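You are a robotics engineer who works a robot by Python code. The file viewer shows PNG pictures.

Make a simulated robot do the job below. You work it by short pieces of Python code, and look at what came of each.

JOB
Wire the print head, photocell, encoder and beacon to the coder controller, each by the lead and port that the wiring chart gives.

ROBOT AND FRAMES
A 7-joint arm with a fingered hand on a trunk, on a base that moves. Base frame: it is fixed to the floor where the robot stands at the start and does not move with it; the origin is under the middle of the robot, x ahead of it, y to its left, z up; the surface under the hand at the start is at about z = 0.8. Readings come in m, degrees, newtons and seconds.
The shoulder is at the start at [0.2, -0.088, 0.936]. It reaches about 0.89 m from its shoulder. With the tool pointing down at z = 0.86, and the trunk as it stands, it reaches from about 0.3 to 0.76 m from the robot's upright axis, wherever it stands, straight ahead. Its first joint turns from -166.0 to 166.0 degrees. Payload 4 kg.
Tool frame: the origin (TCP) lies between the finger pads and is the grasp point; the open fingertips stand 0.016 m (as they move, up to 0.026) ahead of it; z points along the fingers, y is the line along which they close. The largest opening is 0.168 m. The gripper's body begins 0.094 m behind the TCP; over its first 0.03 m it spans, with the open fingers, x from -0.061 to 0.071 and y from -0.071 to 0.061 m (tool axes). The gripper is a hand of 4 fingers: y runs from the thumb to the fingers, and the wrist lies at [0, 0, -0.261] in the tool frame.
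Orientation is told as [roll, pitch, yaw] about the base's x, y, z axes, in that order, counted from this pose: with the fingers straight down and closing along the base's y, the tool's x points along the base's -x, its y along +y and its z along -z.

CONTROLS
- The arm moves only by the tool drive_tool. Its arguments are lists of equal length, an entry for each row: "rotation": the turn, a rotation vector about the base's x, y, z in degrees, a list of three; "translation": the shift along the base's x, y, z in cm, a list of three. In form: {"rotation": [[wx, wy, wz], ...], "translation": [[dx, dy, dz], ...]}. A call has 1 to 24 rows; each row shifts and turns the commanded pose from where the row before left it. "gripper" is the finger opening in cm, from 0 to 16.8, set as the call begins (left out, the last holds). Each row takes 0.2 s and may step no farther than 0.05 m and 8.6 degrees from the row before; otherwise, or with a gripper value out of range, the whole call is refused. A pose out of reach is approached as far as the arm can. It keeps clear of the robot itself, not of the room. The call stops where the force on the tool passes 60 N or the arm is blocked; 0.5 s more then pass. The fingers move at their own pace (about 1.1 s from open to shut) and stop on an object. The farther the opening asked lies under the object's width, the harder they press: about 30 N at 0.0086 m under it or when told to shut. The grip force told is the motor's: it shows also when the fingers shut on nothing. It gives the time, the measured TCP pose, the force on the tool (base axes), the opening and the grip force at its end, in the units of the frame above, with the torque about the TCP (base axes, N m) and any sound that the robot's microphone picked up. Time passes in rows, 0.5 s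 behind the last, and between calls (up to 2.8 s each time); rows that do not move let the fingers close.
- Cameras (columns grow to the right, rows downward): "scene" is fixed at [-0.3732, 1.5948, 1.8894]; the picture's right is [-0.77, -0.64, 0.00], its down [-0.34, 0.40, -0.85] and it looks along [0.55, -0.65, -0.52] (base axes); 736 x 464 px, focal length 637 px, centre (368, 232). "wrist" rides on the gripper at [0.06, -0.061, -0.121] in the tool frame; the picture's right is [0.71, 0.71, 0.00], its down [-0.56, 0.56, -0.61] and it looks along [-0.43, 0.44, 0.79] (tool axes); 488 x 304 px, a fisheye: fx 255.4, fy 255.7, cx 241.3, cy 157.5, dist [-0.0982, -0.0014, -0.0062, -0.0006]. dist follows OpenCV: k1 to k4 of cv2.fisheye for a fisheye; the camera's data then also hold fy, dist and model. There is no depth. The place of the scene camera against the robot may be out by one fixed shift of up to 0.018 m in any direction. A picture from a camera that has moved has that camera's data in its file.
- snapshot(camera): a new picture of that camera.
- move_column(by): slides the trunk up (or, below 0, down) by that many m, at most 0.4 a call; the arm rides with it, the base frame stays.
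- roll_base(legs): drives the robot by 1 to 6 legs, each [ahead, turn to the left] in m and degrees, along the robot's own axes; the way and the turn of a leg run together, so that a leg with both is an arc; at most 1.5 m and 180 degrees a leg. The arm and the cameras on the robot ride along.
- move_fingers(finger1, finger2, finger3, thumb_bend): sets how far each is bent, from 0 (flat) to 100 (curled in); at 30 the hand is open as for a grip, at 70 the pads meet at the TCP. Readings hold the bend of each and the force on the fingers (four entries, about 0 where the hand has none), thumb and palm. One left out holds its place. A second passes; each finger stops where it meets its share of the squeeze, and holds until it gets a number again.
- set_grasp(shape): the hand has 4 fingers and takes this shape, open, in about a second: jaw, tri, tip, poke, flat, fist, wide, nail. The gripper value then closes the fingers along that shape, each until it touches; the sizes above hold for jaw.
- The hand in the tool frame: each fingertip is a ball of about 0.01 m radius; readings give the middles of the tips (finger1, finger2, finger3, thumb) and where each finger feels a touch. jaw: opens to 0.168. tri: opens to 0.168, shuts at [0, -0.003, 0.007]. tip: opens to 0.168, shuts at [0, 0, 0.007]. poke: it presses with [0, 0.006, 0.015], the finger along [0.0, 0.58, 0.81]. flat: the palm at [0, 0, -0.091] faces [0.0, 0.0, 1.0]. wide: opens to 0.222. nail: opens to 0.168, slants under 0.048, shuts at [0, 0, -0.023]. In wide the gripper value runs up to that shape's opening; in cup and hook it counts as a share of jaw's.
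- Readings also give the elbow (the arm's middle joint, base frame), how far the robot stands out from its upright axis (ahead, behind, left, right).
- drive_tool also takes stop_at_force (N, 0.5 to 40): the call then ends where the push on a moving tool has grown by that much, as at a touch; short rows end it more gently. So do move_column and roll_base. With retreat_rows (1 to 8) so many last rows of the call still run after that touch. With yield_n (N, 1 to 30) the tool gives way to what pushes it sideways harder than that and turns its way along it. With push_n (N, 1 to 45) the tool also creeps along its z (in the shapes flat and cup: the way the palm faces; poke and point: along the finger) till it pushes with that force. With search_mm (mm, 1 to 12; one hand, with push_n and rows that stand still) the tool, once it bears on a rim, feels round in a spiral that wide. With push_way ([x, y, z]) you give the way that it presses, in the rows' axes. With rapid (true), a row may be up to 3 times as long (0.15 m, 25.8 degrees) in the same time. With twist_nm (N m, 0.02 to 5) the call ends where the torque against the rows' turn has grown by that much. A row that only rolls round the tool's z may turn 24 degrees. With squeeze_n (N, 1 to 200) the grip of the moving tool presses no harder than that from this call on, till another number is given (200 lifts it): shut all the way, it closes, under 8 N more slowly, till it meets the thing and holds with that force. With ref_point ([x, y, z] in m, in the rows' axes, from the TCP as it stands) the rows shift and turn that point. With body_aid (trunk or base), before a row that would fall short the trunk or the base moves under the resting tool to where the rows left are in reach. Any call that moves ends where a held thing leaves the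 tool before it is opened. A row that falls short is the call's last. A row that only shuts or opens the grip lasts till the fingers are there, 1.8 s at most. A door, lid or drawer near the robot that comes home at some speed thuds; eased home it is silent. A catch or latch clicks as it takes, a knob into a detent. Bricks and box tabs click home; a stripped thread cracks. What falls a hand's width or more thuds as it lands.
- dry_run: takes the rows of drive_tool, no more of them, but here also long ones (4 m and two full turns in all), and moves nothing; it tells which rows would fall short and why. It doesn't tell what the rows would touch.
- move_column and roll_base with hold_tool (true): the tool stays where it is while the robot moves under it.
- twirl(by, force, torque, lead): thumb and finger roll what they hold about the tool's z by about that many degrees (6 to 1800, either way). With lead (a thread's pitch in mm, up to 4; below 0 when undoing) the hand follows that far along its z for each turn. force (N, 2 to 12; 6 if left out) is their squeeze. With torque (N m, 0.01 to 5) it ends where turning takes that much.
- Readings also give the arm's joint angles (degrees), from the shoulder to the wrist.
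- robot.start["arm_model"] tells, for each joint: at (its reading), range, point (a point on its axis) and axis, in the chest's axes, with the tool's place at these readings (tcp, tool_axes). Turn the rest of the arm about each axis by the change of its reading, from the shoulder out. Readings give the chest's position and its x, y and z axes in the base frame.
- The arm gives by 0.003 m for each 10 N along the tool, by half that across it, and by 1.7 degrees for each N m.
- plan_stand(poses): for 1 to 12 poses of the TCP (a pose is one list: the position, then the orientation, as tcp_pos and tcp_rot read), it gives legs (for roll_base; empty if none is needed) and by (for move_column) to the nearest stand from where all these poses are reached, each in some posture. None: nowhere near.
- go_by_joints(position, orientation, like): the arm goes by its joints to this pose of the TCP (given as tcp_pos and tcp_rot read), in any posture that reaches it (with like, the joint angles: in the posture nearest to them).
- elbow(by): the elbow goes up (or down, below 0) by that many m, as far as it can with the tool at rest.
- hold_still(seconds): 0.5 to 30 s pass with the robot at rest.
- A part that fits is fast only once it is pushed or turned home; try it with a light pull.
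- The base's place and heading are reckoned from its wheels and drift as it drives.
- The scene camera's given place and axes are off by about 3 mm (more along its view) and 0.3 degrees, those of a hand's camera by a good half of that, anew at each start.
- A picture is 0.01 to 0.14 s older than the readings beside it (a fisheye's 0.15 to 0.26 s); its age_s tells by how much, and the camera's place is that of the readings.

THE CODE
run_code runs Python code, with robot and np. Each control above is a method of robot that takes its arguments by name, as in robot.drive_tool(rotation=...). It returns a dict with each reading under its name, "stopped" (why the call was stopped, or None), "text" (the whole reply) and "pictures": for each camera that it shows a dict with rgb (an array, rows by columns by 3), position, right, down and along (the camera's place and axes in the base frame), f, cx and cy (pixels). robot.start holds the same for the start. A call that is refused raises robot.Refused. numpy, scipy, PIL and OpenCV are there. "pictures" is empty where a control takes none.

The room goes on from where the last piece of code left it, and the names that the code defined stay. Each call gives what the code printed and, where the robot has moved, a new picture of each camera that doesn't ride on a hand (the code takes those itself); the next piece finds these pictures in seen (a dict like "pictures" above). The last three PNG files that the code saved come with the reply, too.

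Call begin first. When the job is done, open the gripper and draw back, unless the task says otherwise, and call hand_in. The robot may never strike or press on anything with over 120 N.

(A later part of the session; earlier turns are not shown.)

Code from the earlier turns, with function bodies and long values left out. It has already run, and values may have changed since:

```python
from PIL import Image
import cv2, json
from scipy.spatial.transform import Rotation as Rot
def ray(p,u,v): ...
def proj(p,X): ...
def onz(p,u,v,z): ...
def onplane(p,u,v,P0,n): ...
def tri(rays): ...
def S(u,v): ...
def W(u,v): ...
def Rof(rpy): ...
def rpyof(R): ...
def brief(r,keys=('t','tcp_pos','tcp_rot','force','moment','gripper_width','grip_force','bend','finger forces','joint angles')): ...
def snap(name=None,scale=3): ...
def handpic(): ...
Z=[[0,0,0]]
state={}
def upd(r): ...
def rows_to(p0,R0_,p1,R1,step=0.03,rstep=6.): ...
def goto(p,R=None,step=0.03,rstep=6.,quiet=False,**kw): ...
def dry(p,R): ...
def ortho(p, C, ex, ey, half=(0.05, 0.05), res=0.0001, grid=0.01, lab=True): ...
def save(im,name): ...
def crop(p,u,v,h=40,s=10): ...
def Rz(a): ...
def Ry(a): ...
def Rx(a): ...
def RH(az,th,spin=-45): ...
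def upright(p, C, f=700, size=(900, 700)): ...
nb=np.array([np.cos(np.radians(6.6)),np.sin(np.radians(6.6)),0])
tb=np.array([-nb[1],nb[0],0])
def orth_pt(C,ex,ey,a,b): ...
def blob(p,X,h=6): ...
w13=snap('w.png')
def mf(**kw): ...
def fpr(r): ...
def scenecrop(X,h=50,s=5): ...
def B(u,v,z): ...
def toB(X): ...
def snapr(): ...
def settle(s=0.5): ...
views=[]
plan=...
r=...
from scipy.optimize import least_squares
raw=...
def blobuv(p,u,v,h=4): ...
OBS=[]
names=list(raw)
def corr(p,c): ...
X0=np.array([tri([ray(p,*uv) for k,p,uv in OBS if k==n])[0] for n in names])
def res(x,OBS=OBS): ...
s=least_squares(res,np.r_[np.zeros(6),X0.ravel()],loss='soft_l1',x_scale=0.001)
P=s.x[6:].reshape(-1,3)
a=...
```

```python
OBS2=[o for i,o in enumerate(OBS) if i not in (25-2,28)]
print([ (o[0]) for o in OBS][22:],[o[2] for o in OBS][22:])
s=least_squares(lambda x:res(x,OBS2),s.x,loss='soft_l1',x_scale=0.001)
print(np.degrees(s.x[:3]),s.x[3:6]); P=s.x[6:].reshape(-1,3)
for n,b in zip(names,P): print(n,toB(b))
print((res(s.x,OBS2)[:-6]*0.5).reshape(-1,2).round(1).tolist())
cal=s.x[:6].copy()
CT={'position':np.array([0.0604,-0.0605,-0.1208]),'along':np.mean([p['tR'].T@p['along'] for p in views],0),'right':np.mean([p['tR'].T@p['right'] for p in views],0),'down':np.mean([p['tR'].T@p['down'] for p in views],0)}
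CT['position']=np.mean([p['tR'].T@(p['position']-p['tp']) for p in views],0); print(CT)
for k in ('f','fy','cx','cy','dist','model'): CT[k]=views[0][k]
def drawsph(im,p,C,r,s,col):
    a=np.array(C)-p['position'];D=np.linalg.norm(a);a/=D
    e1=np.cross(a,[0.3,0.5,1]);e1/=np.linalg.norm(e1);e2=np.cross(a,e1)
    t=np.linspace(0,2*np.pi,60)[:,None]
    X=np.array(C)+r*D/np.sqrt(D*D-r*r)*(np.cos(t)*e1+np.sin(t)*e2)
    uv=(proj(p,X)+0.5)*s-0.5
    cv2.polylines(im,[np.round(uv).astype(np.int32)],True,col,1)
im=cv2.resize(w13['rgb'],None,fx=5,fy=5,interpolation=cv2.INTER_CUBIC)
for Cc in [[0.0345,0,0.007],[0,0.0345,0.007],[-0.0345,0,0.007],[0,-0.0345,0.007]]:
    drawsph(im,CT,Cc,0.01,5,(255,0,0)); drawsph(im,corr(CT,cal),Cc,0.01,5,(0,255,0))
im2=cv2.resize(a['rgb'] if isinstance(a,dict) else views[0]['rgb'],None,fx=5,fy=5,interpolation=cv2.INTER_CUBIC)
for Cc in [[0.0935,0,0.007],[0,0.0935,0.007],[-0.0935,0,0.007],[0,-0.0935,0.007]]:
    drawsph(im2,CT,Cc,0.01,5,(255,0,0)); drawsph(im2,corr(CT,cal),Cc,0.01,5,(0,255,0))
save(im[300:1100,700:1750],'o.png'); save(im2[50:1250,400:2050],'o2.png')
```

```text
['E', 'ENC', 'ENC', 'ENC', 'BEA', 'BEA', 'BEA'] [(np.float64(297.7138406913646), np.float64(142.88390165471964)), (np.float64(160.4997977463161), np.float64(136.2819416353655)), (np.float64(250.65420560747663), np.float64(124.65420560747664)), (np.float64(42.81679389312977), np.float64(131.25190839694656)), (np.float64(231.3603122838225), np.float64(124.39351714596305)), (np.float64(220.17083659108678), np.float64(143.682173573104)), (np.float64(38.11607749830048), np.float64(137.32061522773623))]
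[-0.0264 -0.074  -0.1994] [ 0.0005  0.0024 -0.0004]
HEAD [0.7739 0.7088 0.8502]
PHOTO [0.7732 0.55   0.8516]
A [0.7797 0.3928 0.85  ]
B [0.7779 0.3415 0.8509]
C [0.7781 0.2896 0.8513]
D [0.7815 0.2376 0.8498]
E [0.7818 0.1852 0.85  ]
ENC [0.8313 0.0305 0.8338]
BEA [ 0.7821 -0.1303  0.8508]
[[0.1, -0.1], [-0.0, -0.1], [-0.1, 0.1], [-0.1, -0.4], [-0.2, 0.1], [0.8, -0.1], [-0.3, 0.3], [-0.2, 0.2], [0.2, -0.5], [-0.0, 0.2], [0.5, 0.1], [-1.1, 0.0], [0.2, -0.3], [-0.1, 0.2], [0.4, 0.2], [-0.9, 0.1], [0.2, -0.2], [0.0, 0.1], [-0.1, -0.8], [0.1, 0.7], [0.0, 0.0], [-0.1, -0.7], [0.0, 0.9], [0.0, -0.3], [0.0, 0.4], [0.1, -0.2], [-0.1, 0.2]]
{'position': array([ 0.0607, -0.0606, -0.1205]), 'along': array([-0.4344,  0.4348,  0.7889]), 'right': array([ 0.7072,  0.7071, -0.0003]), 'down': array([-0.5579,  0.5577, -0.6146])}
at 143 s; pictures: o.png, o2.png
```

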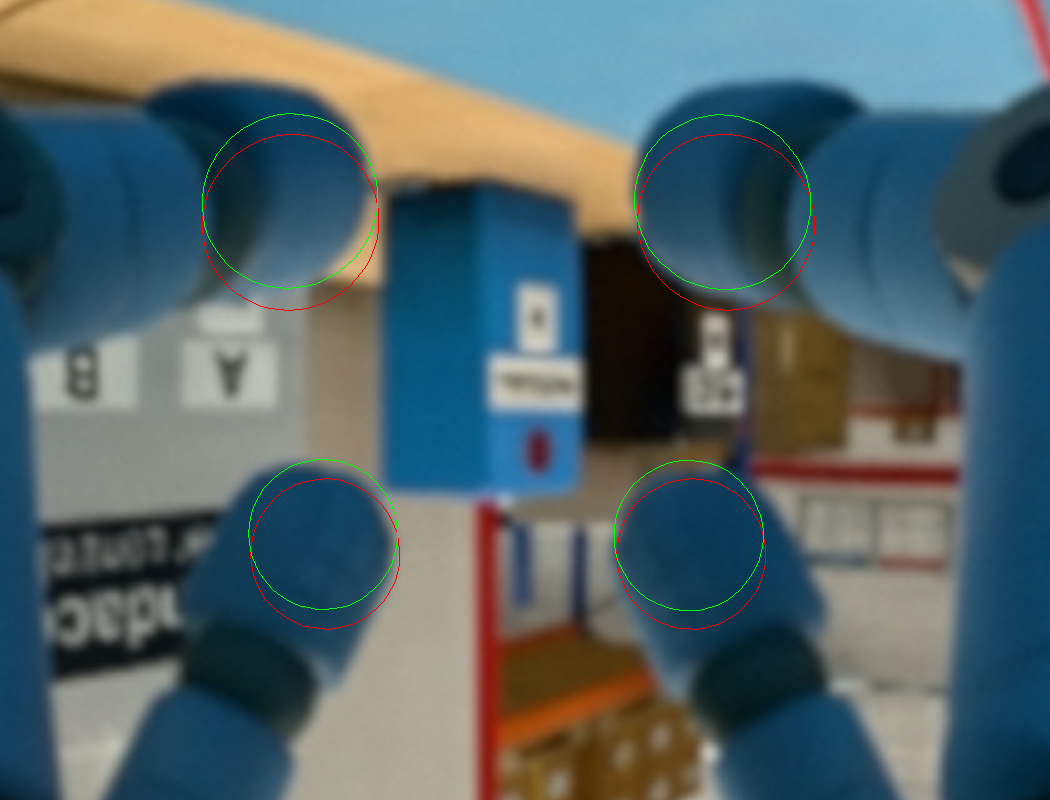

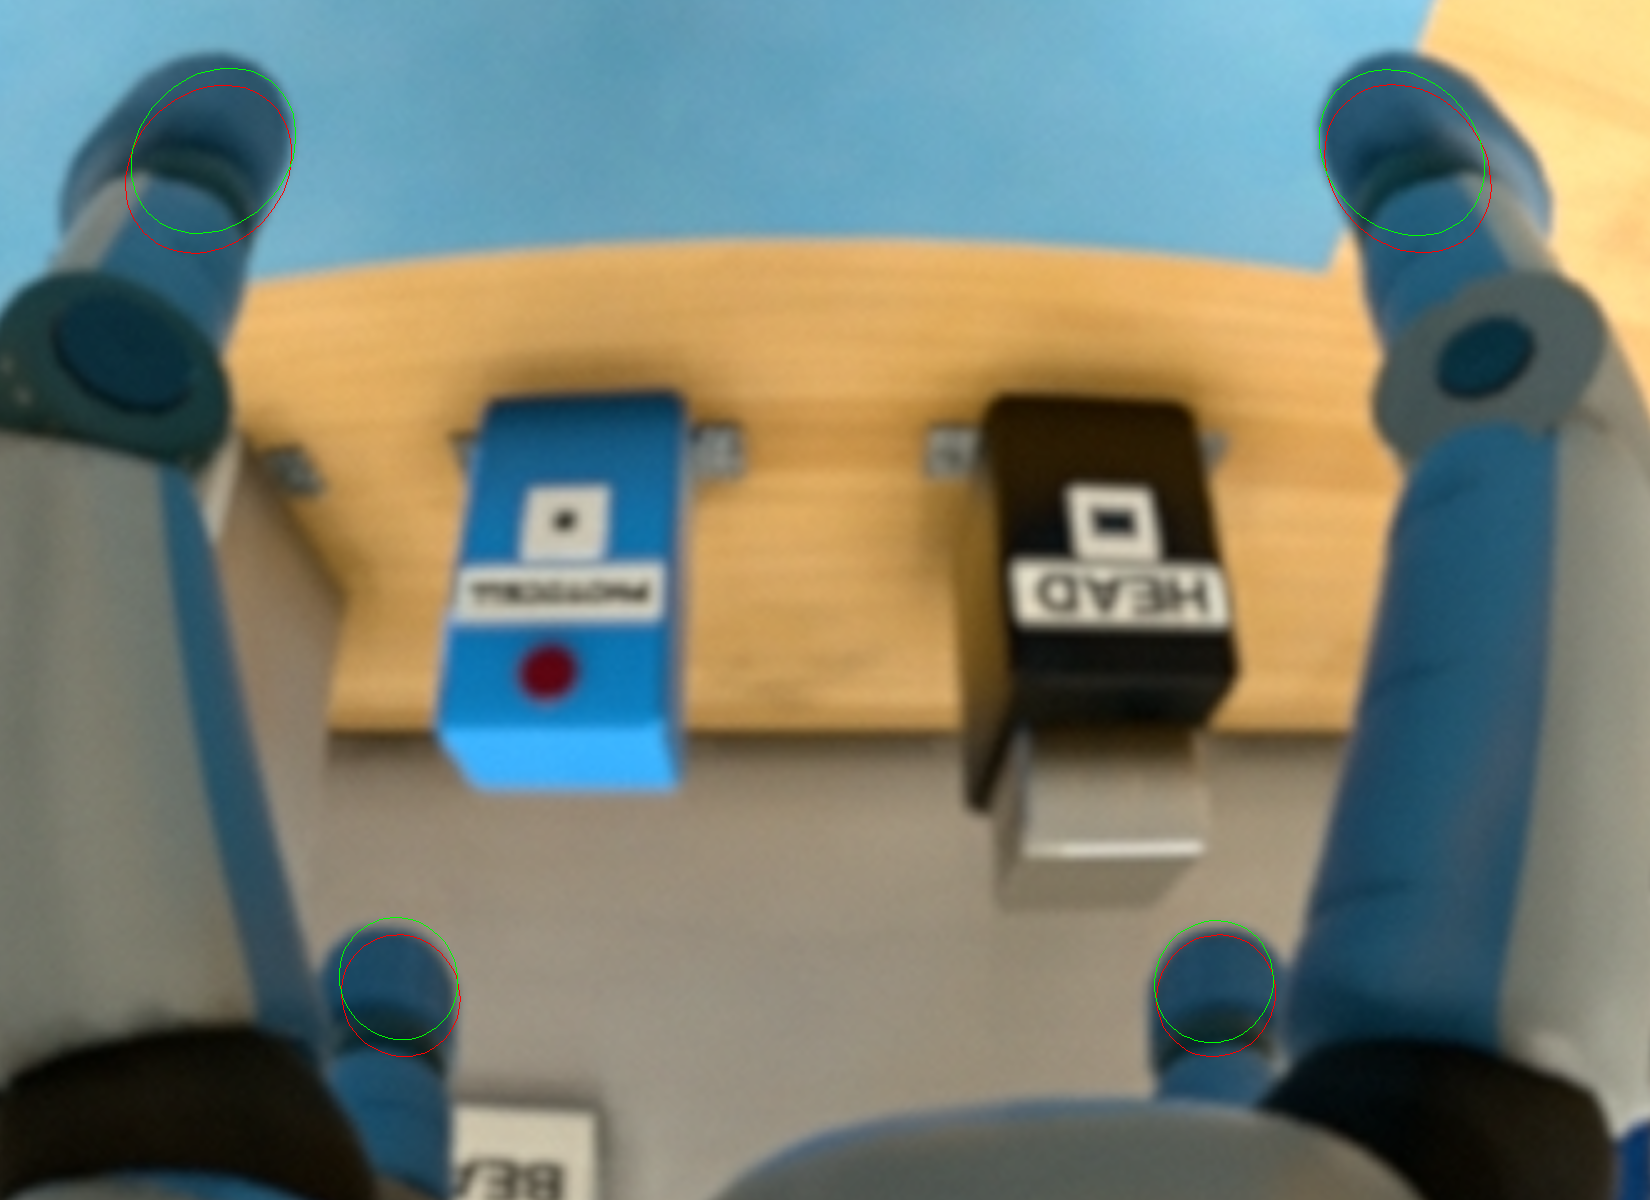

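```python
OBS2=[o for i,o in enumerate(OBS) if i not in (25,28)]
s=least_squares(lambda x:res(x,OBS2),np.r_[cal,X0.ravel()],loss='soft_l1',x_scale=0.001)
print(np.degrees(s.x[:3]),s.x[3:6]); P=s.x[6:].reshape(-1,3)
for n,b in zip(names,P): print(n,toB(b))
cal=s.x[:6].copy()
PORT=dict(zip(names,P))
def cs():
    p=snapr(); q=corr(p,cal); return q
goto([0.54,0.20,0.96],RH(-20,0))
goto([0.53,0.21,0.86],RH(-20,0)); settle(); a1=cs()
print(dry([0.53,0.21,0.86],RH(-100,0)))
goto([0.53,0.21,0.86],RH(-100,0)); settle(); a2=cs()
save(np.hstack([ortho(w,[0.53,0.21,0.807],[0,-1,0],[-1,0,0],half=(0.05,0.06),res=0.00013) for w in (a1,a2)]),'o.png')
```

```text
[-0.0233 -0.0926 -0.1653] [ 0.0003  0.0025 -0.0005]
HEAD [0.774  0.7086 0.8503]
PHOTO [0.7732 0.5497 0.8516]
A [0.7795 0.3926 0.8501]
B [0.7778 0.3412 0.8509]
C [0.778  0.2893 0.8513]
D [0.7815 0.2373 0.8498]
E [0.7817 0.1849 0.85  ]
ENC [0.7814 0.0285 0.85  ]
BEA [ 0.782  -0.1306  0.8509]
t:145.0 | tcp_pos:[0.5403, 0.2006, 0.961] | tcp_rot:[0.2, 0.2, -65.1] | force:[-0.3, 0.4, -0.2] | moment:[-0.01, 0.0, -0.01] | gripper_width:0.1677 | grip_force:0.0 | bend:[30.0, 30.0, 30.0, 30.0] | finger forces:[0.1, 0.1, 0.1, 0.0, 0.0, 0.0] | joint angles:[-16.2, 44.8, 17.2, 86.6, -0.8, 76.3, -46.1] STOP: None
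t:146.2 | tcp_pos:[0.5302, 0.2102, 0.8574] | tcp_rot:[0.1, 0.0, -64.8] | force:[-0.1, 0.0, -0.9] | moment:[0.01, 0.01, -0.03] | gripper_width:0.1677 | grip_force:0.0 | bend:[30.0, 30.0, 30.0, 30.0] | finger forces:[0.1, 0.0, 0.0, 0.0, 0.1, 0.0] | joint angles:[-21.7, 50.9, 23.2, 99.2, -0.1, 57.6, -47.6] STOP: None
every row is in reach
fingertips at the last pose, as now bent (base frame): [[0.607, 0.263, 0.854], [0.584, 0.132, 0.854], [0.454, 0.156, 0.854], [0.477, 0.285, 0.854]]
t:149.9 | tcp_pos:[0.5295, 0.2089, 0.8611] | tcp_rot:[0.0, 0.1, -144.9] | force:[-0.2, -1.0, -0.5] | moment:[0.01, 0.06, 0.0] | gripper_width:0.1677 | grip_force:0.0 | bend:[30.0, 30.0, 30.0, 30.0] | finger forces:[0.0, 0.1, 0.0, 0.0, 0.0, 0.1] | joint angles:[-25.7, 56.1, 24.7, 96.1, -0.2, 59.2, 31.3] STOP: None
at 150 s; pictures: scene, o.png
```

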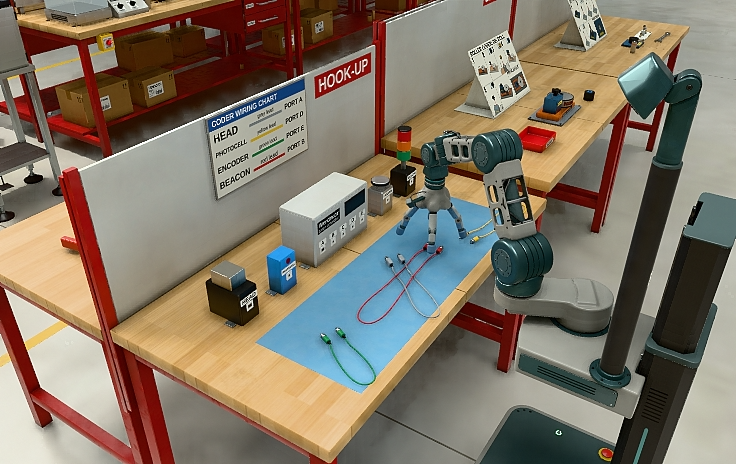

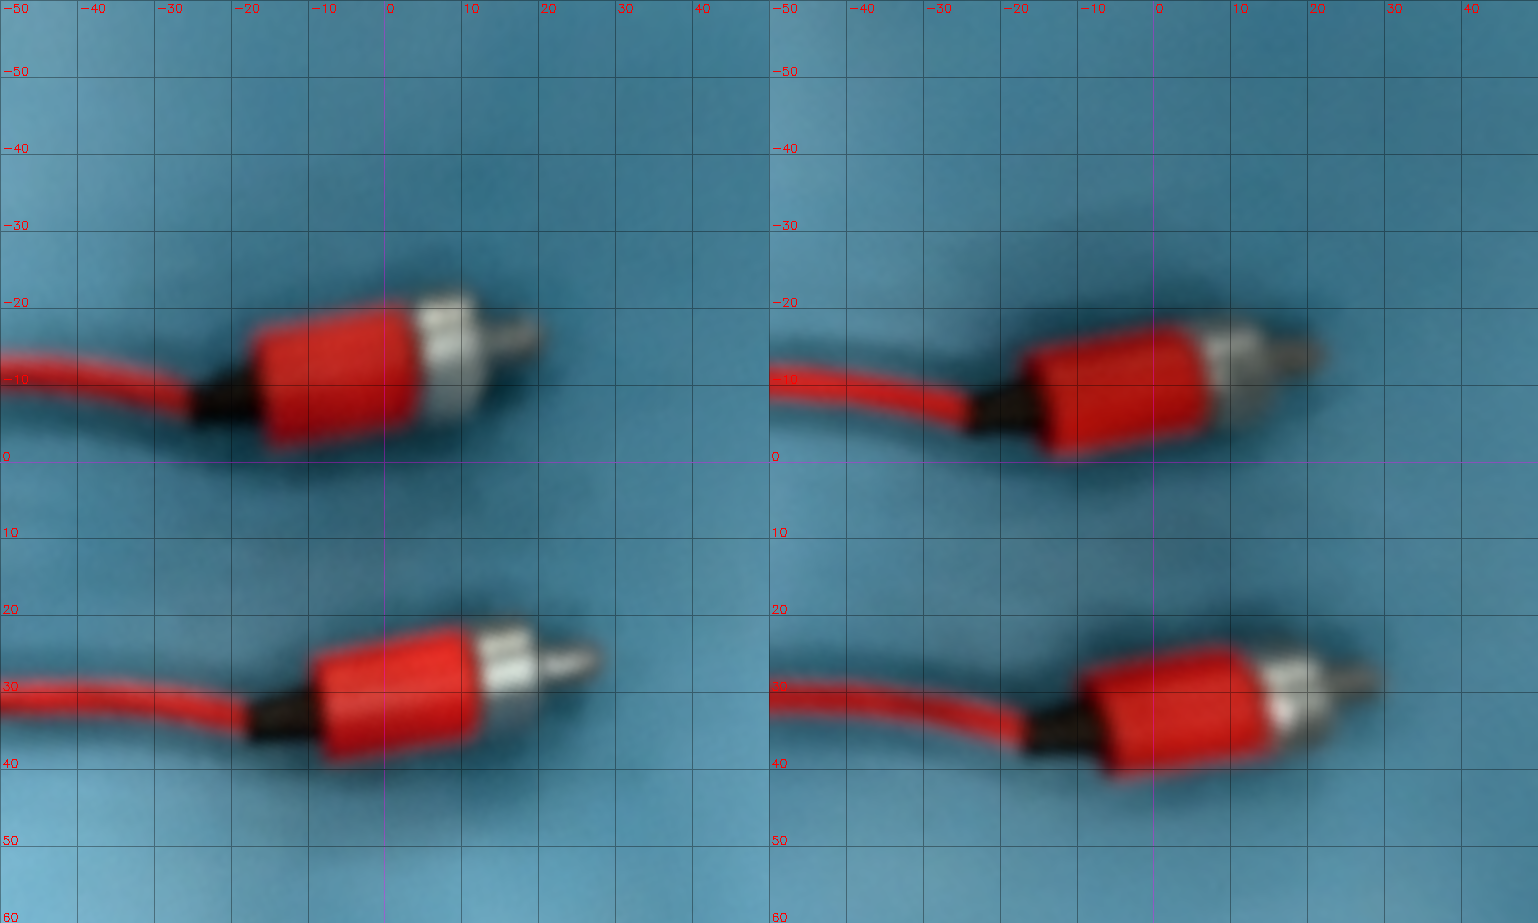

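```python
def pin_t(r=0.023): return np.array([r/2,-r/2,0.007])
def pinch_pos(): 
    f=np.array(state['r']['fingertips']); return state['p']+state['R']@((f[0]+f[3])/2)
def dirv(az): return np.array([np.cos(np.radians(az)),np.sin(np.radians(az)),0])
goto([0.53,0.21,0.93],RH(-85,0))
mf(finger1=45,finger2=100,finger3=45,thumb_bend=45); settle(2); mf(finger3=85); settle(1); fpr(mf(finger1=60,thumb_bend=60))
Pr1=np.array([0.5402,0.2175,0.81]); Rg=RH(-80,45)
T=Pr1+[0,0,0.04]-Rg@pin_t(0.031)
print(dry(T,Rg))
r=goto(T,Rg); print(r['elbow']); settle(); print(pinch_pos())
b0=cs(); 
log=[]
for d in [(0,0,0),(0,0,0),(0,0,-0.2),(0,0,-0.2),(0,0,0.2),(0,0,0.2),(0.2,0,0),(-0.2,0,0)]:
    r=upd(robot.drive_tool(rotation=Z,translation=[list(d)])); q=cs()
    g=q['rgb'].astype(float); m=np.clip(g[...,0]-g[...,1]-60,0,None); m[:, :200]=0; m[:,270:]=0
    yy,xx=np.mgrid[:304,:488]
    print(d,r['tcp_pos'],r['tcp_rot'],q['position'],round((m*xx).sum()/m.sum(),2),round((m*yy).sum()/m.sum(),2))
save(cv2.resize(q['rgb'][::-1,::-1],None,fx=3,fy=3,interpolation=cv2.INTER_CUBIC),'w.png')
```

```text
t:151.3 | tcp_pos:[0.5298, 0.2102, 0.931] | tcp_rot:[-0.2, 0.3, -130.2] | force:[0.4, -0.2, -0.8] | moment:[-0.02, 0.04, -0.01] | gripper_width:0.1677 | grip_force:0.1 | bend:[30.0, 30.0, 30.0, 30.0] | finger forces:[0.1, 0.1, 0.0, 0.0, 0.0, 0.1] | joint angles:[-24.5, 54.7, 19.5, 89.3, -1.1, 71.4, 17.6] STOP: None
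[59.0, 100.0, 85.0, 60.0] [0.0, 0.0, 0.0, 0.0, 0.0, 0.0] [[0.0327, 0.0003, 0.0071], [0.0004, -0.0239, -0.0527], [0.0153, -0.0007, -0.0191], [0.0, -0.0312, 0.0069]] 0.0301 0.0
every row is in reach
fingertips at the last pose, as now bent (base frame): [[0.563, 0.223, 0.849], [0.517, 0.253, 0.896], [0.549, 0.23, 0.876], [0.519, 0.214, 0.85]]
t:160.0 | tcp_pos:[0.543, 0.207, 0.8696] | tcp_rot:[35.4, -30.1, -134.7] | force:[-0.4, -0.3, 0.5] | moment:[-0.01, -0.03, -0.04] | gripper_width:0.0288 | grip_force:0.1 | bend:[60.0, 100.0, 85.0, 60.0] | finger forces:[0.1, 0.0, 0.1, 0.1, 0.0, 0.1] | joint angles:[-42.0, 42.5, 33.3, 102.5, 52.7, 27.1, 8.5] STOP: None
[0.297, 0.4263, 1.2142]
[0.5409 0.2175 0.8487]
(0, 0, 0) [0.543, 0.2071, 0.8694] [35.4, -30.1, -134.7] [0.5167 0.3528 0.8958] 243.99 35.63
(0, 0, 0) [0.543, 0.207, 0.8694] [35.4, -30.1, -134.7] [0.5167 0.3528 0.8958] 243.91 35.4
(0, 0, -0.2) [0.5422, 0.2073, 0.867] [35.4, -30.1, -134.7] [0.5172 0.3524 0.8949] 244.27 35.57
(0, 0, -0.2) [0.5431, 0.2075, 0.8656] [35.4, -30.1, -134.7] [0.5185 0.3527 0.8916] 243.6 38.99
(0, 0, 0.2) [0.5435, 0.208, 0.8673] [35.4, -30.1, -134.6] [0.5174 0.3524 0.8945] 244.12 38.19
(0, 0, 0.2) [0.5424, 0.2081, 0.8701] [35.4, -30.1, -134.7] [0.5183 0.3525 0.8978] 243.42 37.5
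(0.2, 0, 0) [0.5443, 0.2078, 0.8687] [35.4, -30.2, -134.7] [0.5188 0.3527 0.8966] 243.05 35.29
(-0.2, 0, 0) [0.5423, 0.2083, 0.8702] [35.4, -30.1, -134.7] [0.5184 0.3524 0.896 ] 241.9 34.63
at 164 s; pictures: scene, w.png
```

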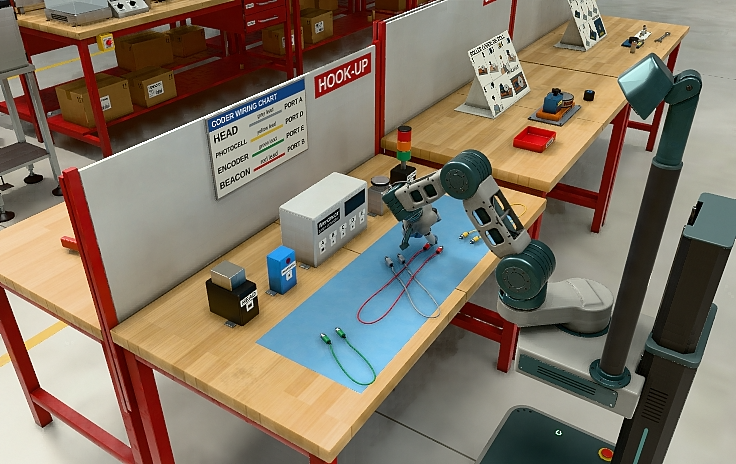

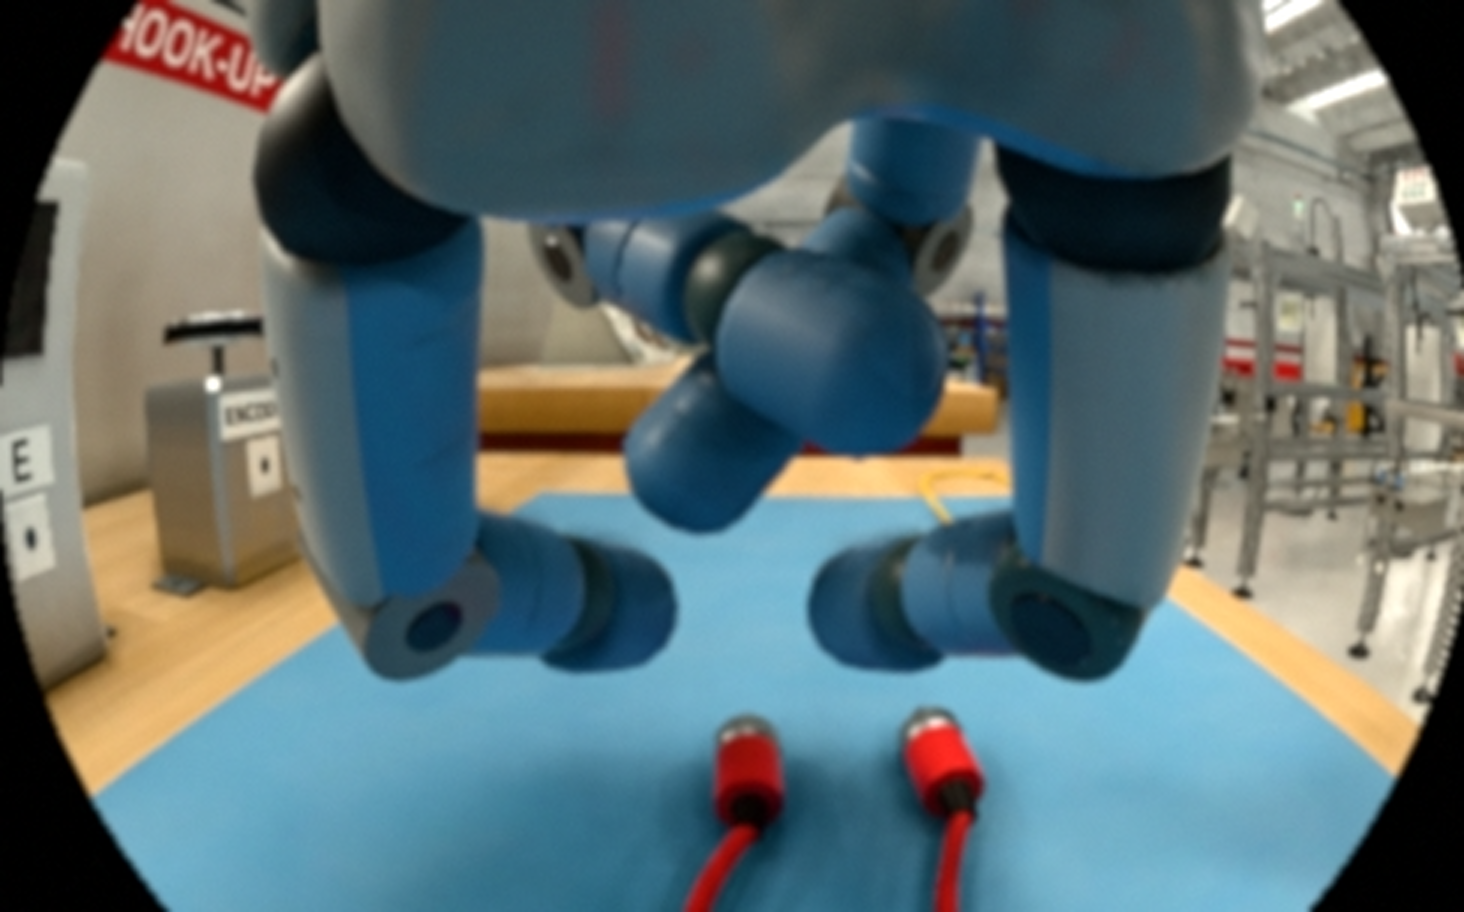

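```python
def rel(d,n=1,rot=(0,0,0),**kw):
    d=np.array(d,float)
    return upd(robot.drive_tool(rotation=[list(np.array(rot,float)/n)]*n,translation=[list(d*100/n)]*n,**kw))
def wview(q,name='w.png',box=(140,30,345,170),s=7):
    im=q['rgb'][box[1]:box[3],box[0]:box[2]][::-1,::-1]
    im=cv2.resize(im,None,fx=s,fy=s,interpolation=cv2.INTER_CUBIC)
    if name: save(im,name)
    return im
T=Pr1-Rg@pin_t(0.0226); T[2]=(np.array([0,0,0.818])-Rg@pin_t(0.031))[2]
r=goto(T,Rg,step=0.01,stop_at_force=3); print(pinch_pos())
fpr(mf(finger1=62,thumb_bend=62)); print(pinch_pos())
b1=cs()
r=rel([0,0,-0.014],n=14,stop_at_force=2); brief(r); print(pinch_pos())
r=settle(); brief(r); print(r['text'])
b2=cs()
save(np.vstack([wview(b1,None,s=5),wview(b2,None,s=5)]),'w.png')
```

```text
t:165.8 | tcp_pos:[0.5404, 0.21, 0.8368] | tcp_rot:[35.4, -30.1, -134.7] | force:[-0.2, 1.1, 0.3] | moment:[-0.02, -0.01, 0.01] | gripper_width:0.0288 | grip_force:0.0 | bend:[60.0, 100.0, 85.0, 60.0] | finger forces:[0.0, 0.0, 0.0, 0.1, 0.2, 0.0] | joint angles:[-42.1, 42.5, 37.5, 103.4, 50.8, 24.1, 13.0] STOP: None
[0.5383 0.2204 0.8162]
[62.0, 100.0, 85.0, 62.0] [0.1, 0.1, 0.0, 0.0, 0.0, 0.0] [[0.0263, 0.0, 0.0067], [0.0004, -0.0239, -0.0527], [0.0153, -0.0007, -0.0191], [-0.0012, -0.0261, 0.0075]] 0.0222 0.1
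[0.539  0.2174 0.8192]
t:169.5 | tcp_pos:[0.5419, 0.211, 0.8288] | tcp_rot:[35.4, -30.1, -134.7] | force:[0.5, 1.3, 2.0] | moment:[0.03, 0.03, 0.0] | gripper_width:0.0223 | grip_force:1.0 | bend:[62.0, 100.0, 85.0, 63.0] | finger forces:[0.4, 0.0, 0.0, 0.1, 1.1, 0.0] | joint angles:[-42.1, 42.5, 38.7, 103.6, 50.3, 23.2, 14.2] STOP: stopped in row 12: the force on the tool changed by as much as was asked; the commanded pose now lies on the row's line, as far along as the tool got
[0.5407 0.2189 0.811 ]
t:170.0 | tcp_pos:[0.542, 0.2109, 0.8289] | tcp_rot:[35.4, -30.1, -134.7] | force:[1.1, 0.7, 1.9] | moment:[0.01, -0.01, 0.01] | gripper_width:0.0225 | grip_force:0.5 | bend:[62.0, 100.0, 85.0, 61.0] | finger forces:[0.9, 0.0, 0.0, 0.0, 0.9, 0.0] | joint angles:[-42.1, 42.5, 38.7, 103.6, 50.3, 23.1, 14.2] STOP: None
t: 170.0
tcp_pos: [0.542, 0.2109, 0.8289]
tcp_rot: [35.4, -30.1, -134.7]
force: [1.1, 0.7, 1.9]
mean force: [0.21, 0.1, 1.5]
moment: [0.01, -0.01, 0.01]
gripper_width: 0.0225
grip_force: 0.5
shape: fingers
bend: [62.0, 100.0, 85.0, 61.0]
finger forces: [0.9, 0.0, 0.0, 0.0, 0.9, 0.0]
fingertips: [[0.0259, 0.0005, 0.0066], [0.0004, -0.0239, -0.0527], [0.0153, -0.0007, -0.0191], [0.0002, -0.0279, 0.0057]]
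touch: [[0.0262, -0.0052, 0.0186], -, -, [0.0054, -0.0277, 0.0181]]
joint angles: [-42.1, 42.5, 38.7, 103.6, 50.3, 23.1, 14.2]
elbow: [0.3166, 0.4288, 1.1956]
trunk travel left (down, up): [-0.498, 0.092]
robot x, y, heading: [-0.044, 0.2772, 6.5]
stands out: [0.63, 0.259, 0.267, 0.267]
chest position: [-0.0429, 0.276, 1.0151]
chest axes: [[0.9932, 0.1163, 0.0], [-0.1163, 0.9932, -0.0001], [0.0, 0.0001, 1.0]]
at 170 s; pictures: scene, w.png
```

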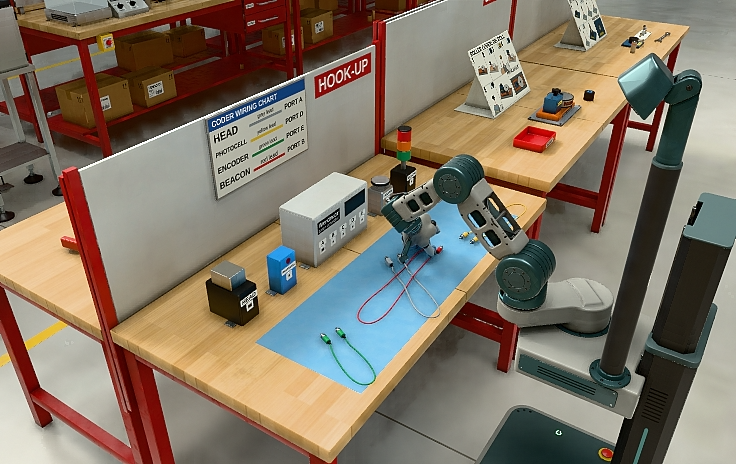

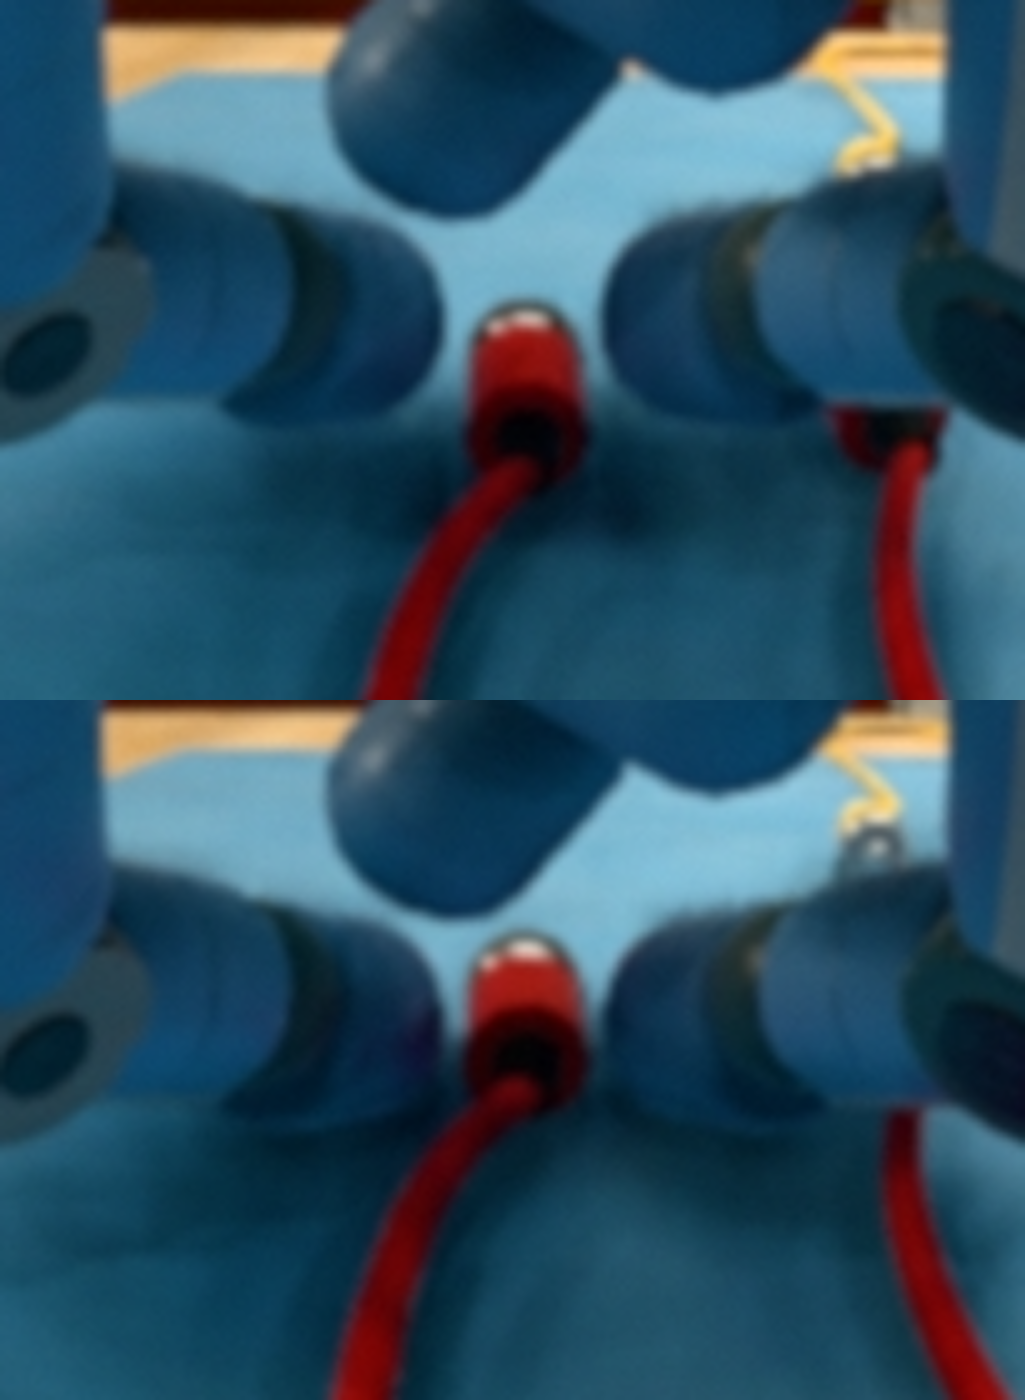

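```python
fpr(mf(finger1=63.3,thumb_bend=63.3)); print(pinch_pos())
r=rel([0,0,-0.004],n=5,stop_at_force=2.5); brief(r); print(pinch_pos())
b1=cs()
r=mf(finger1=68,thumb_bend=68); fpr(r); print(pinch_pos(), r.get('touch'))
r=settle(); print(r['text'])
b2=cs()
save(np.vstack([wview(b1,None,s=5),wview(b2,None,s=5)]),'w.png')
```

```text
[63.0, 100.0, 85.0, 64.0] [0.0, 0.1, 0.1, 0.1, 0.0, 0.0] [[0.0242, 0.0008, 0.0072], [0.0004, -0.0239, -0.0527], [0.0153, -0.0007, -0.0191], [-0.0002, -0.0249, 0.0065]] 0.0186 0.0
[0.5405 0.2177 0.8114]
t:172.7 | tcp_pos:[0.5414, 0.2105, 0.8284] | tcp_rot:[35.4, -30.1, -134.6] | force:[1.6, 0.5, 3.4] | moment:[0.02, 0.04, 0.02] | gripper_width:0.0199 | grip_force:2.3 | bend:[63.0, 100.0, 85.0, 63.0] | finger forces:[0.8, 0.0, 0.1, 0.0, 3.3, 0.1] | joint angles:[-42.1, 42.5, 38.8, 103.7, 50.3, 23.0, 14.4] STOP: stopped in row 5: the force on the tool changed by as much as was asked; the commanded pose now lies on the row's line, as far along as the tool got
[0.5399 0.217  0.8112]
[65.0, 100.0, 84.0, 68.0] [0.0, 0.0, 0.0, 0.1, 11.8, 0.0] [[0.0168, 0.0, 0.0099], [-0.0001, -0.0233, -0.0529], [0.0144, 0.0002, -0.0195], [-0.0004, -0.0091, 0.003]] 0.0054 6.2
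[0.544  0.2112 0.8205] [None, None, None, [0.0063, -0.0137, 0.0093]]
t: 174.8
tcp_pos: [0.5421, 0.2091, 0.8356]
tcp_rot: [36.0, -30.0, -135.2]
force: [1.3, -0.8, 20.7]
mean force: [3.04, -1.52, 17.78]
moment: [-0.07, 0.15, -0.01]
gripper_width: 0.0068
grip_force: 10.8
shape: fingers
bend: [65.0, 100.0, 84.0, 69.0]
finger forces: [0.1, 0.1, 0.1, 0.0, 21.4, 0.0]
fingertips: [[0.0168, 0.0, 0.0099], [-0.0001, -0.0233, -0.0529], [0.0144, 0.0002, -0.0195], [0.0002, -0.0141, 0.0065]]
touch: [-, -, -, [0.0062, -0.0176, 0.0159]]
joint angles: [-42.0, 42.4, 38.1, 103.3, 50.8, 23.4, 13.7]
elbow: [0.3176, 0.4289, 1.1972]
trunk travel left (down, up): [-0.498, 0.092]
robot x, y, heading: [-0.044, 0.2772, 6.5]
stands out: [0.628, 0.259, 0.267, 0.267]
chest position: [-0.0438, 0.2773, 1.0132]
chest axes: [[0.9932, 0.1161, 0.0014], [-0.1161, 0.9932, -0.0003], [-0.0014, 0.0001, 1.0]]
at 175 s; pictures: scene, w.png
```

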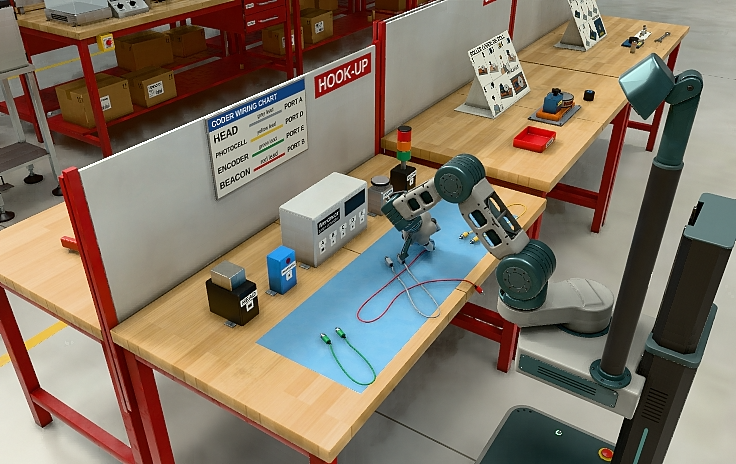

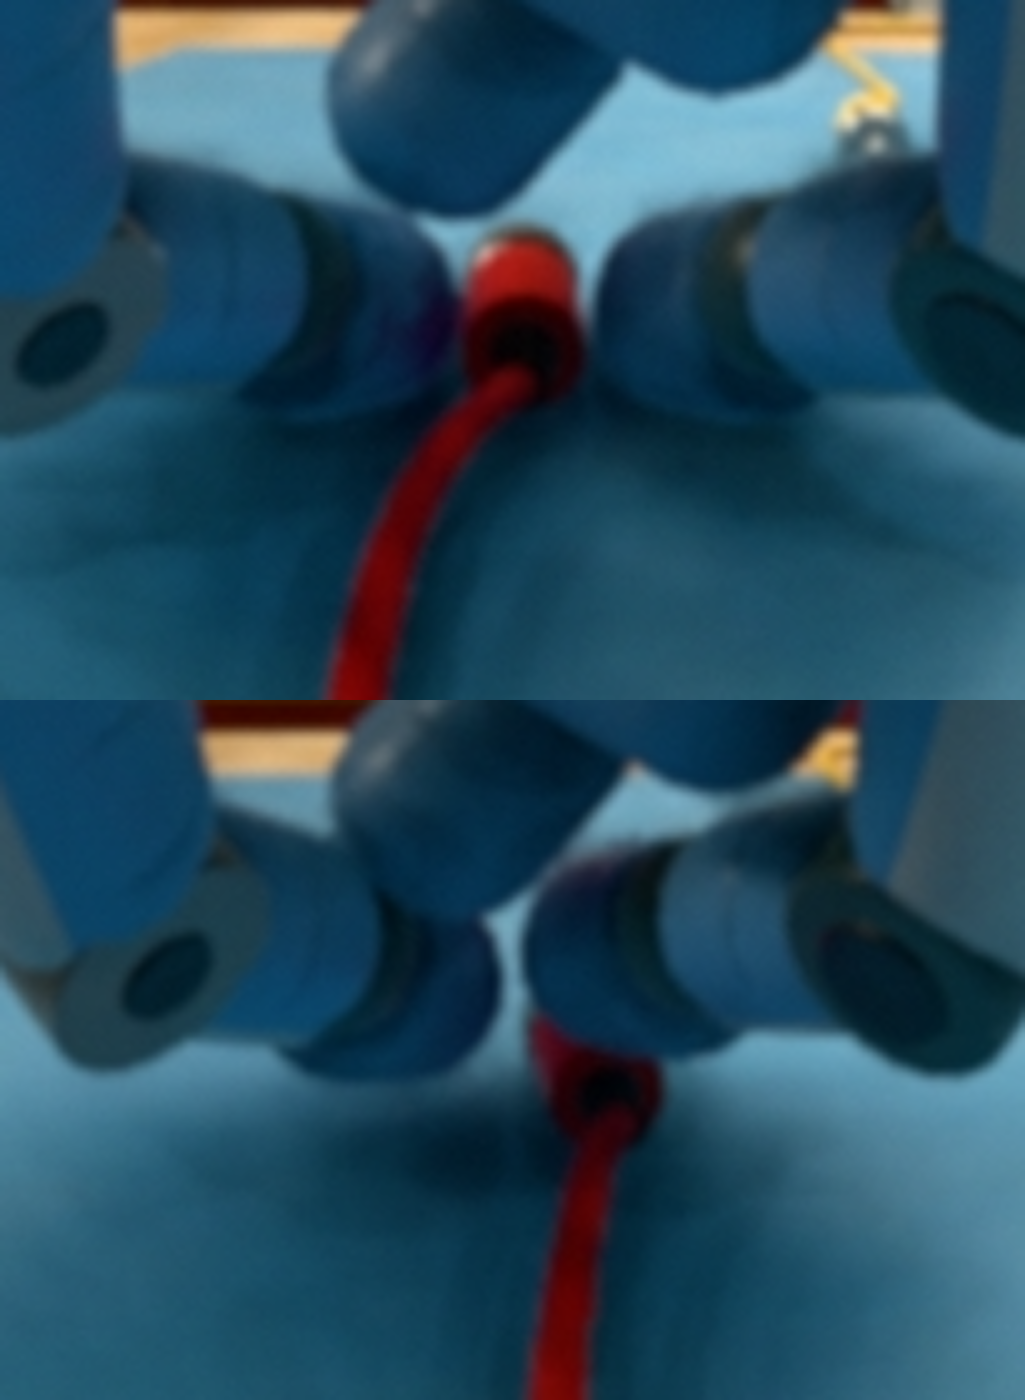

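```python
r=rel([0,0,0.03],n=4); brief(r)
fpr(mf(finger1=55,thumb_bend=55))
r=rel([0,0,0.05],n=3); settle(); b3=cs()
save(cv2.resize(b3['rgb'][::-1,::-1],None,fx=3,fy=3,interpolation=cv2.INTER_CUBIC),'w.png')
def sview(name='s.png',box=(300,190,560,400),s=5):
    p=robot.snapshot(camera='scene')['pictures']['scene']
    im=np.array(Image.fromarray(p['rgb']).crop(box).resize(((box[2]-box[0])*s,(box[3]-box[1])*s),Image.LANCZOS))
    if name: save(im,name)
    return p
sp=sview()
```

```text
t:176.2 | tcp_pos:[0.5412, 0.2097, 0.8589] | tcp_rot:[35.2, -30.0, -134.5] | force:[-0.8, 0.3, -0.2] | moment:[0.02, 0.0, -0.01] | gripper_width:0.0075 | grip_force:0.2 | bend:[65.0, 100.0, 84.0, 68.0] | finger forces:[0.0, 0.0, 0.0, 0.0, 0.0, 0.1] | joint angles:[-41.6, 41.9, 34.5, 103.4, 51.8, 26.2, 10.5] STOP: None
[56.0, 100.0, 85.0, 55.0] [0.1, 0.1, 0.1, 0.0, 0.1, 0.1] [[0.0387, 0.0001, 0.0066], [-0.0001, -0.0233, -0.0529], [0.0144, 0.0008, -0.019], [0.0006, -0.0412, 0.0067]] 0.0415 0.0
at 179 s; pictures: scene, w.png, s.png
```

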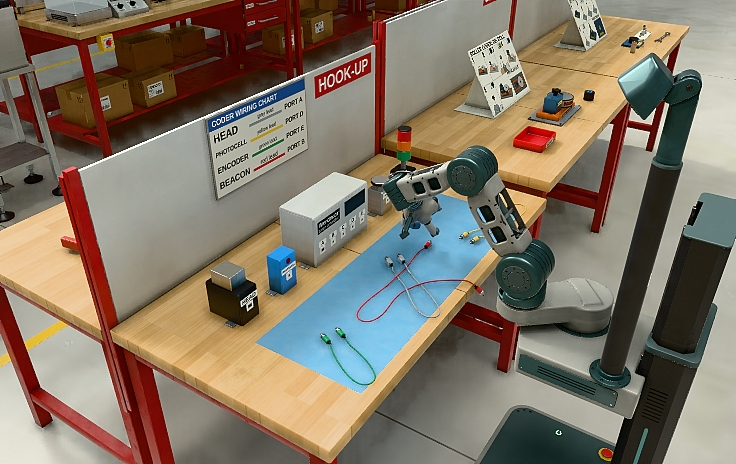

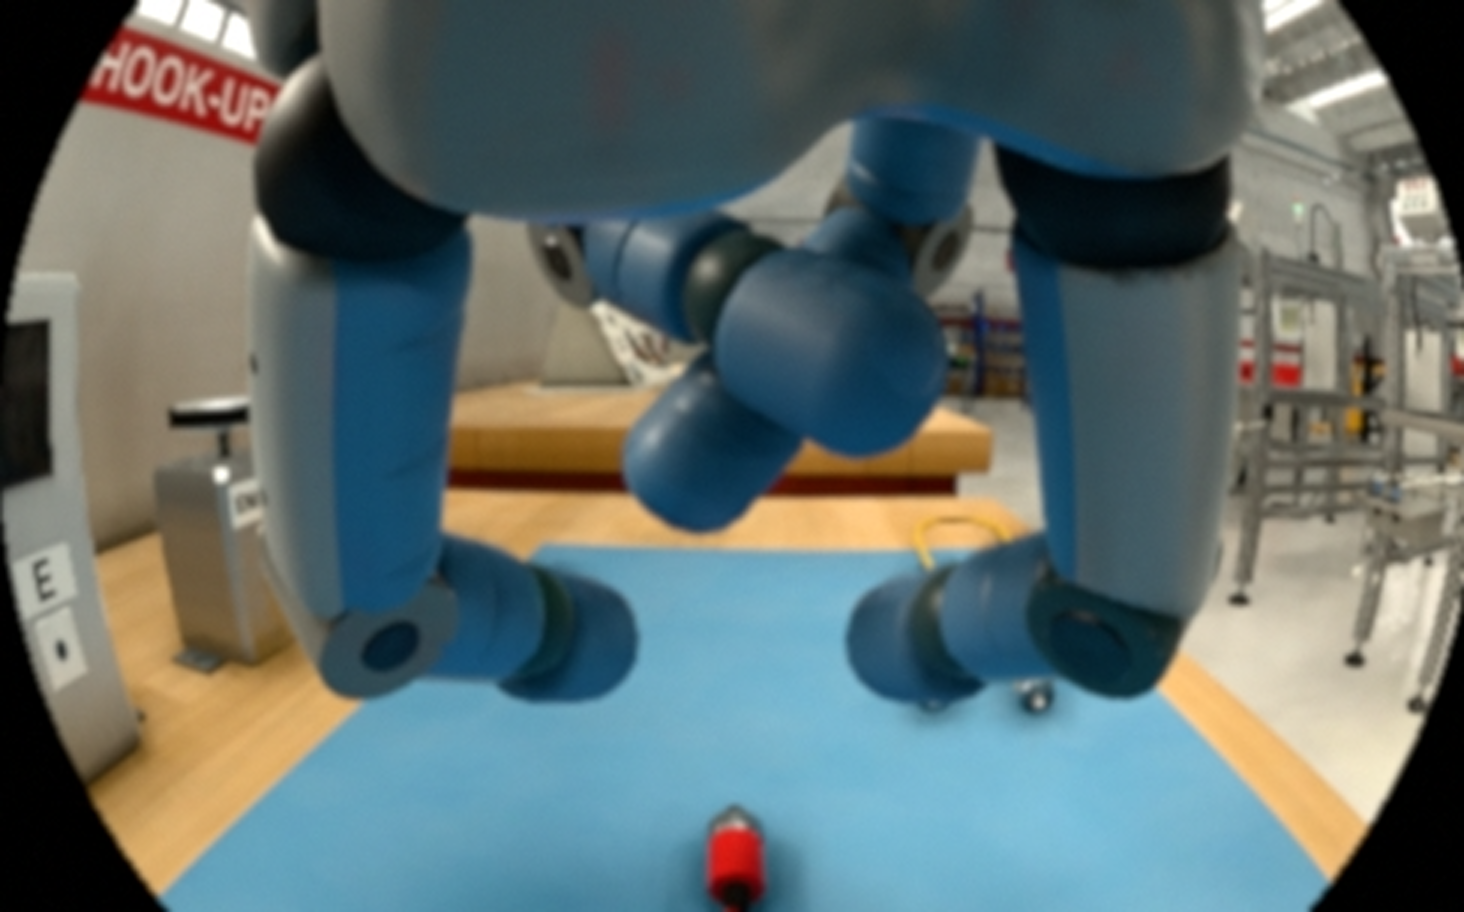

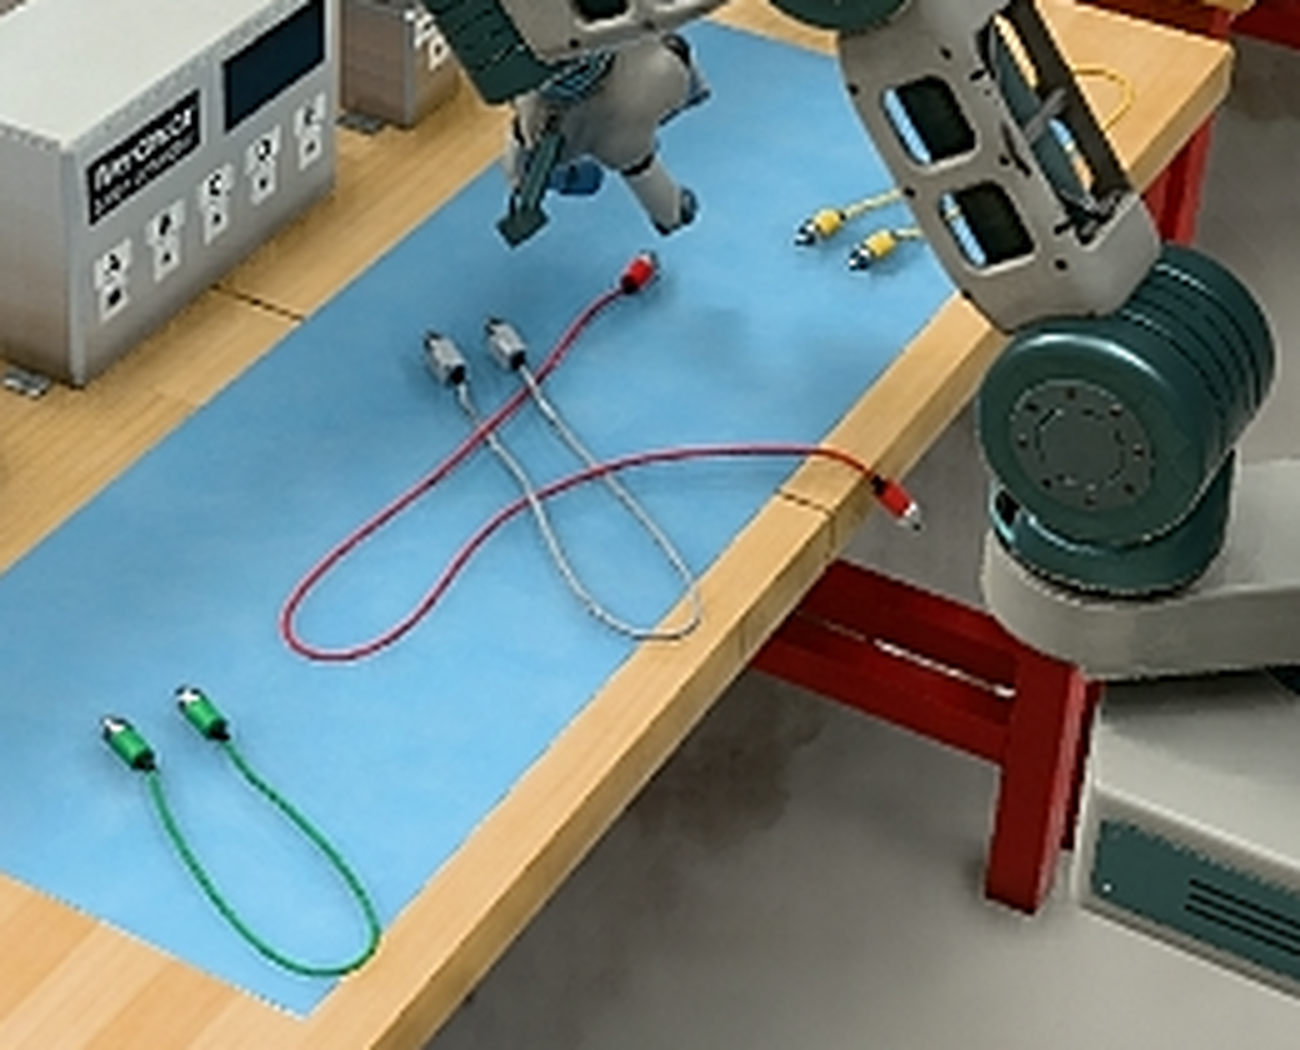

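```python
r=goto([0.50,0.25,0.95],RH(-90,0))
def open_hand():
    mf(finger1=45,thumb_bend=45); mf(finger3=45); settle(1); mf(finger2=45); settle(2); upd(robot.set_grasp(shape='jaw'))
open_hand()
print(onz(sp,300+897/5,190+500/5,0.78),onz(sp,300+830/5,190+452/5,0.803))
print(dry([0.36,0.28,0.88],RH(-110,0)))
r=goto([0.37,0.28,0.88],RH(-110,0),stop_at_force=4); print(r['elbow']); settle(); c1=cs()
save(cv2.resize(c1['rgb'][::-1,::-1],None,fx=3,fy=3,interpolation=cv2.INTER_CUBIC),'w.png')
```

```text
t:181.1 | tcp_pos:[0.4984, 0.2487, 0.9508] | tcp_rot:[0.2, -0.3, -134.9] | force:[-0.5, 0.4, 0.2] | moment:[0.04, 0.0, 0.0] | gripper_width:0.0431 | grip_force:0.1 | bend:[55.0, 100.0, 85.0, 55.0] | finger forces:[0.0, 0.0, 0.1, 0.0, 0.0, 0.1] | joint angles:[-28.7, 55.6, 11.4, 96.4, 1.0, 72.3, 23.8] STOP: None
[0.3285 0.2524 0.78  ] [0.368  0.2653 0.803 ]
every row is in reach
fingertips at the last pose, as now bent (base frame): [[0.445, 0.319, 0.873], [0.4, 0.195, 0.873], [0.276, 0.241, 0.873], [0.322, 0.364, 0.873]]
t:195.0 | tcp_pos:[0.3713, 0.2793, 0.8779] | tcp_rot:[0.1, 0.3, -155.1] | force:[0.2, -0.2, 0.4] | moment:[0.0, 0.01, 0.05] | gripper_width:0.1669 | grip_force:0.1 | bend:[30.0, 30.0, 30.0, 30.0] | finger forces:[0.1, 0.1, 0.1, 0.0, 0.0, 0.1] | joint angles:[-39.5, 73.5, -4.7, 130.6, -0.3, 53.8, 37.8] STOP: None
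[0.1434, 0.3949, 1.2789]
at 195 s; pictures: scene, w.png
```

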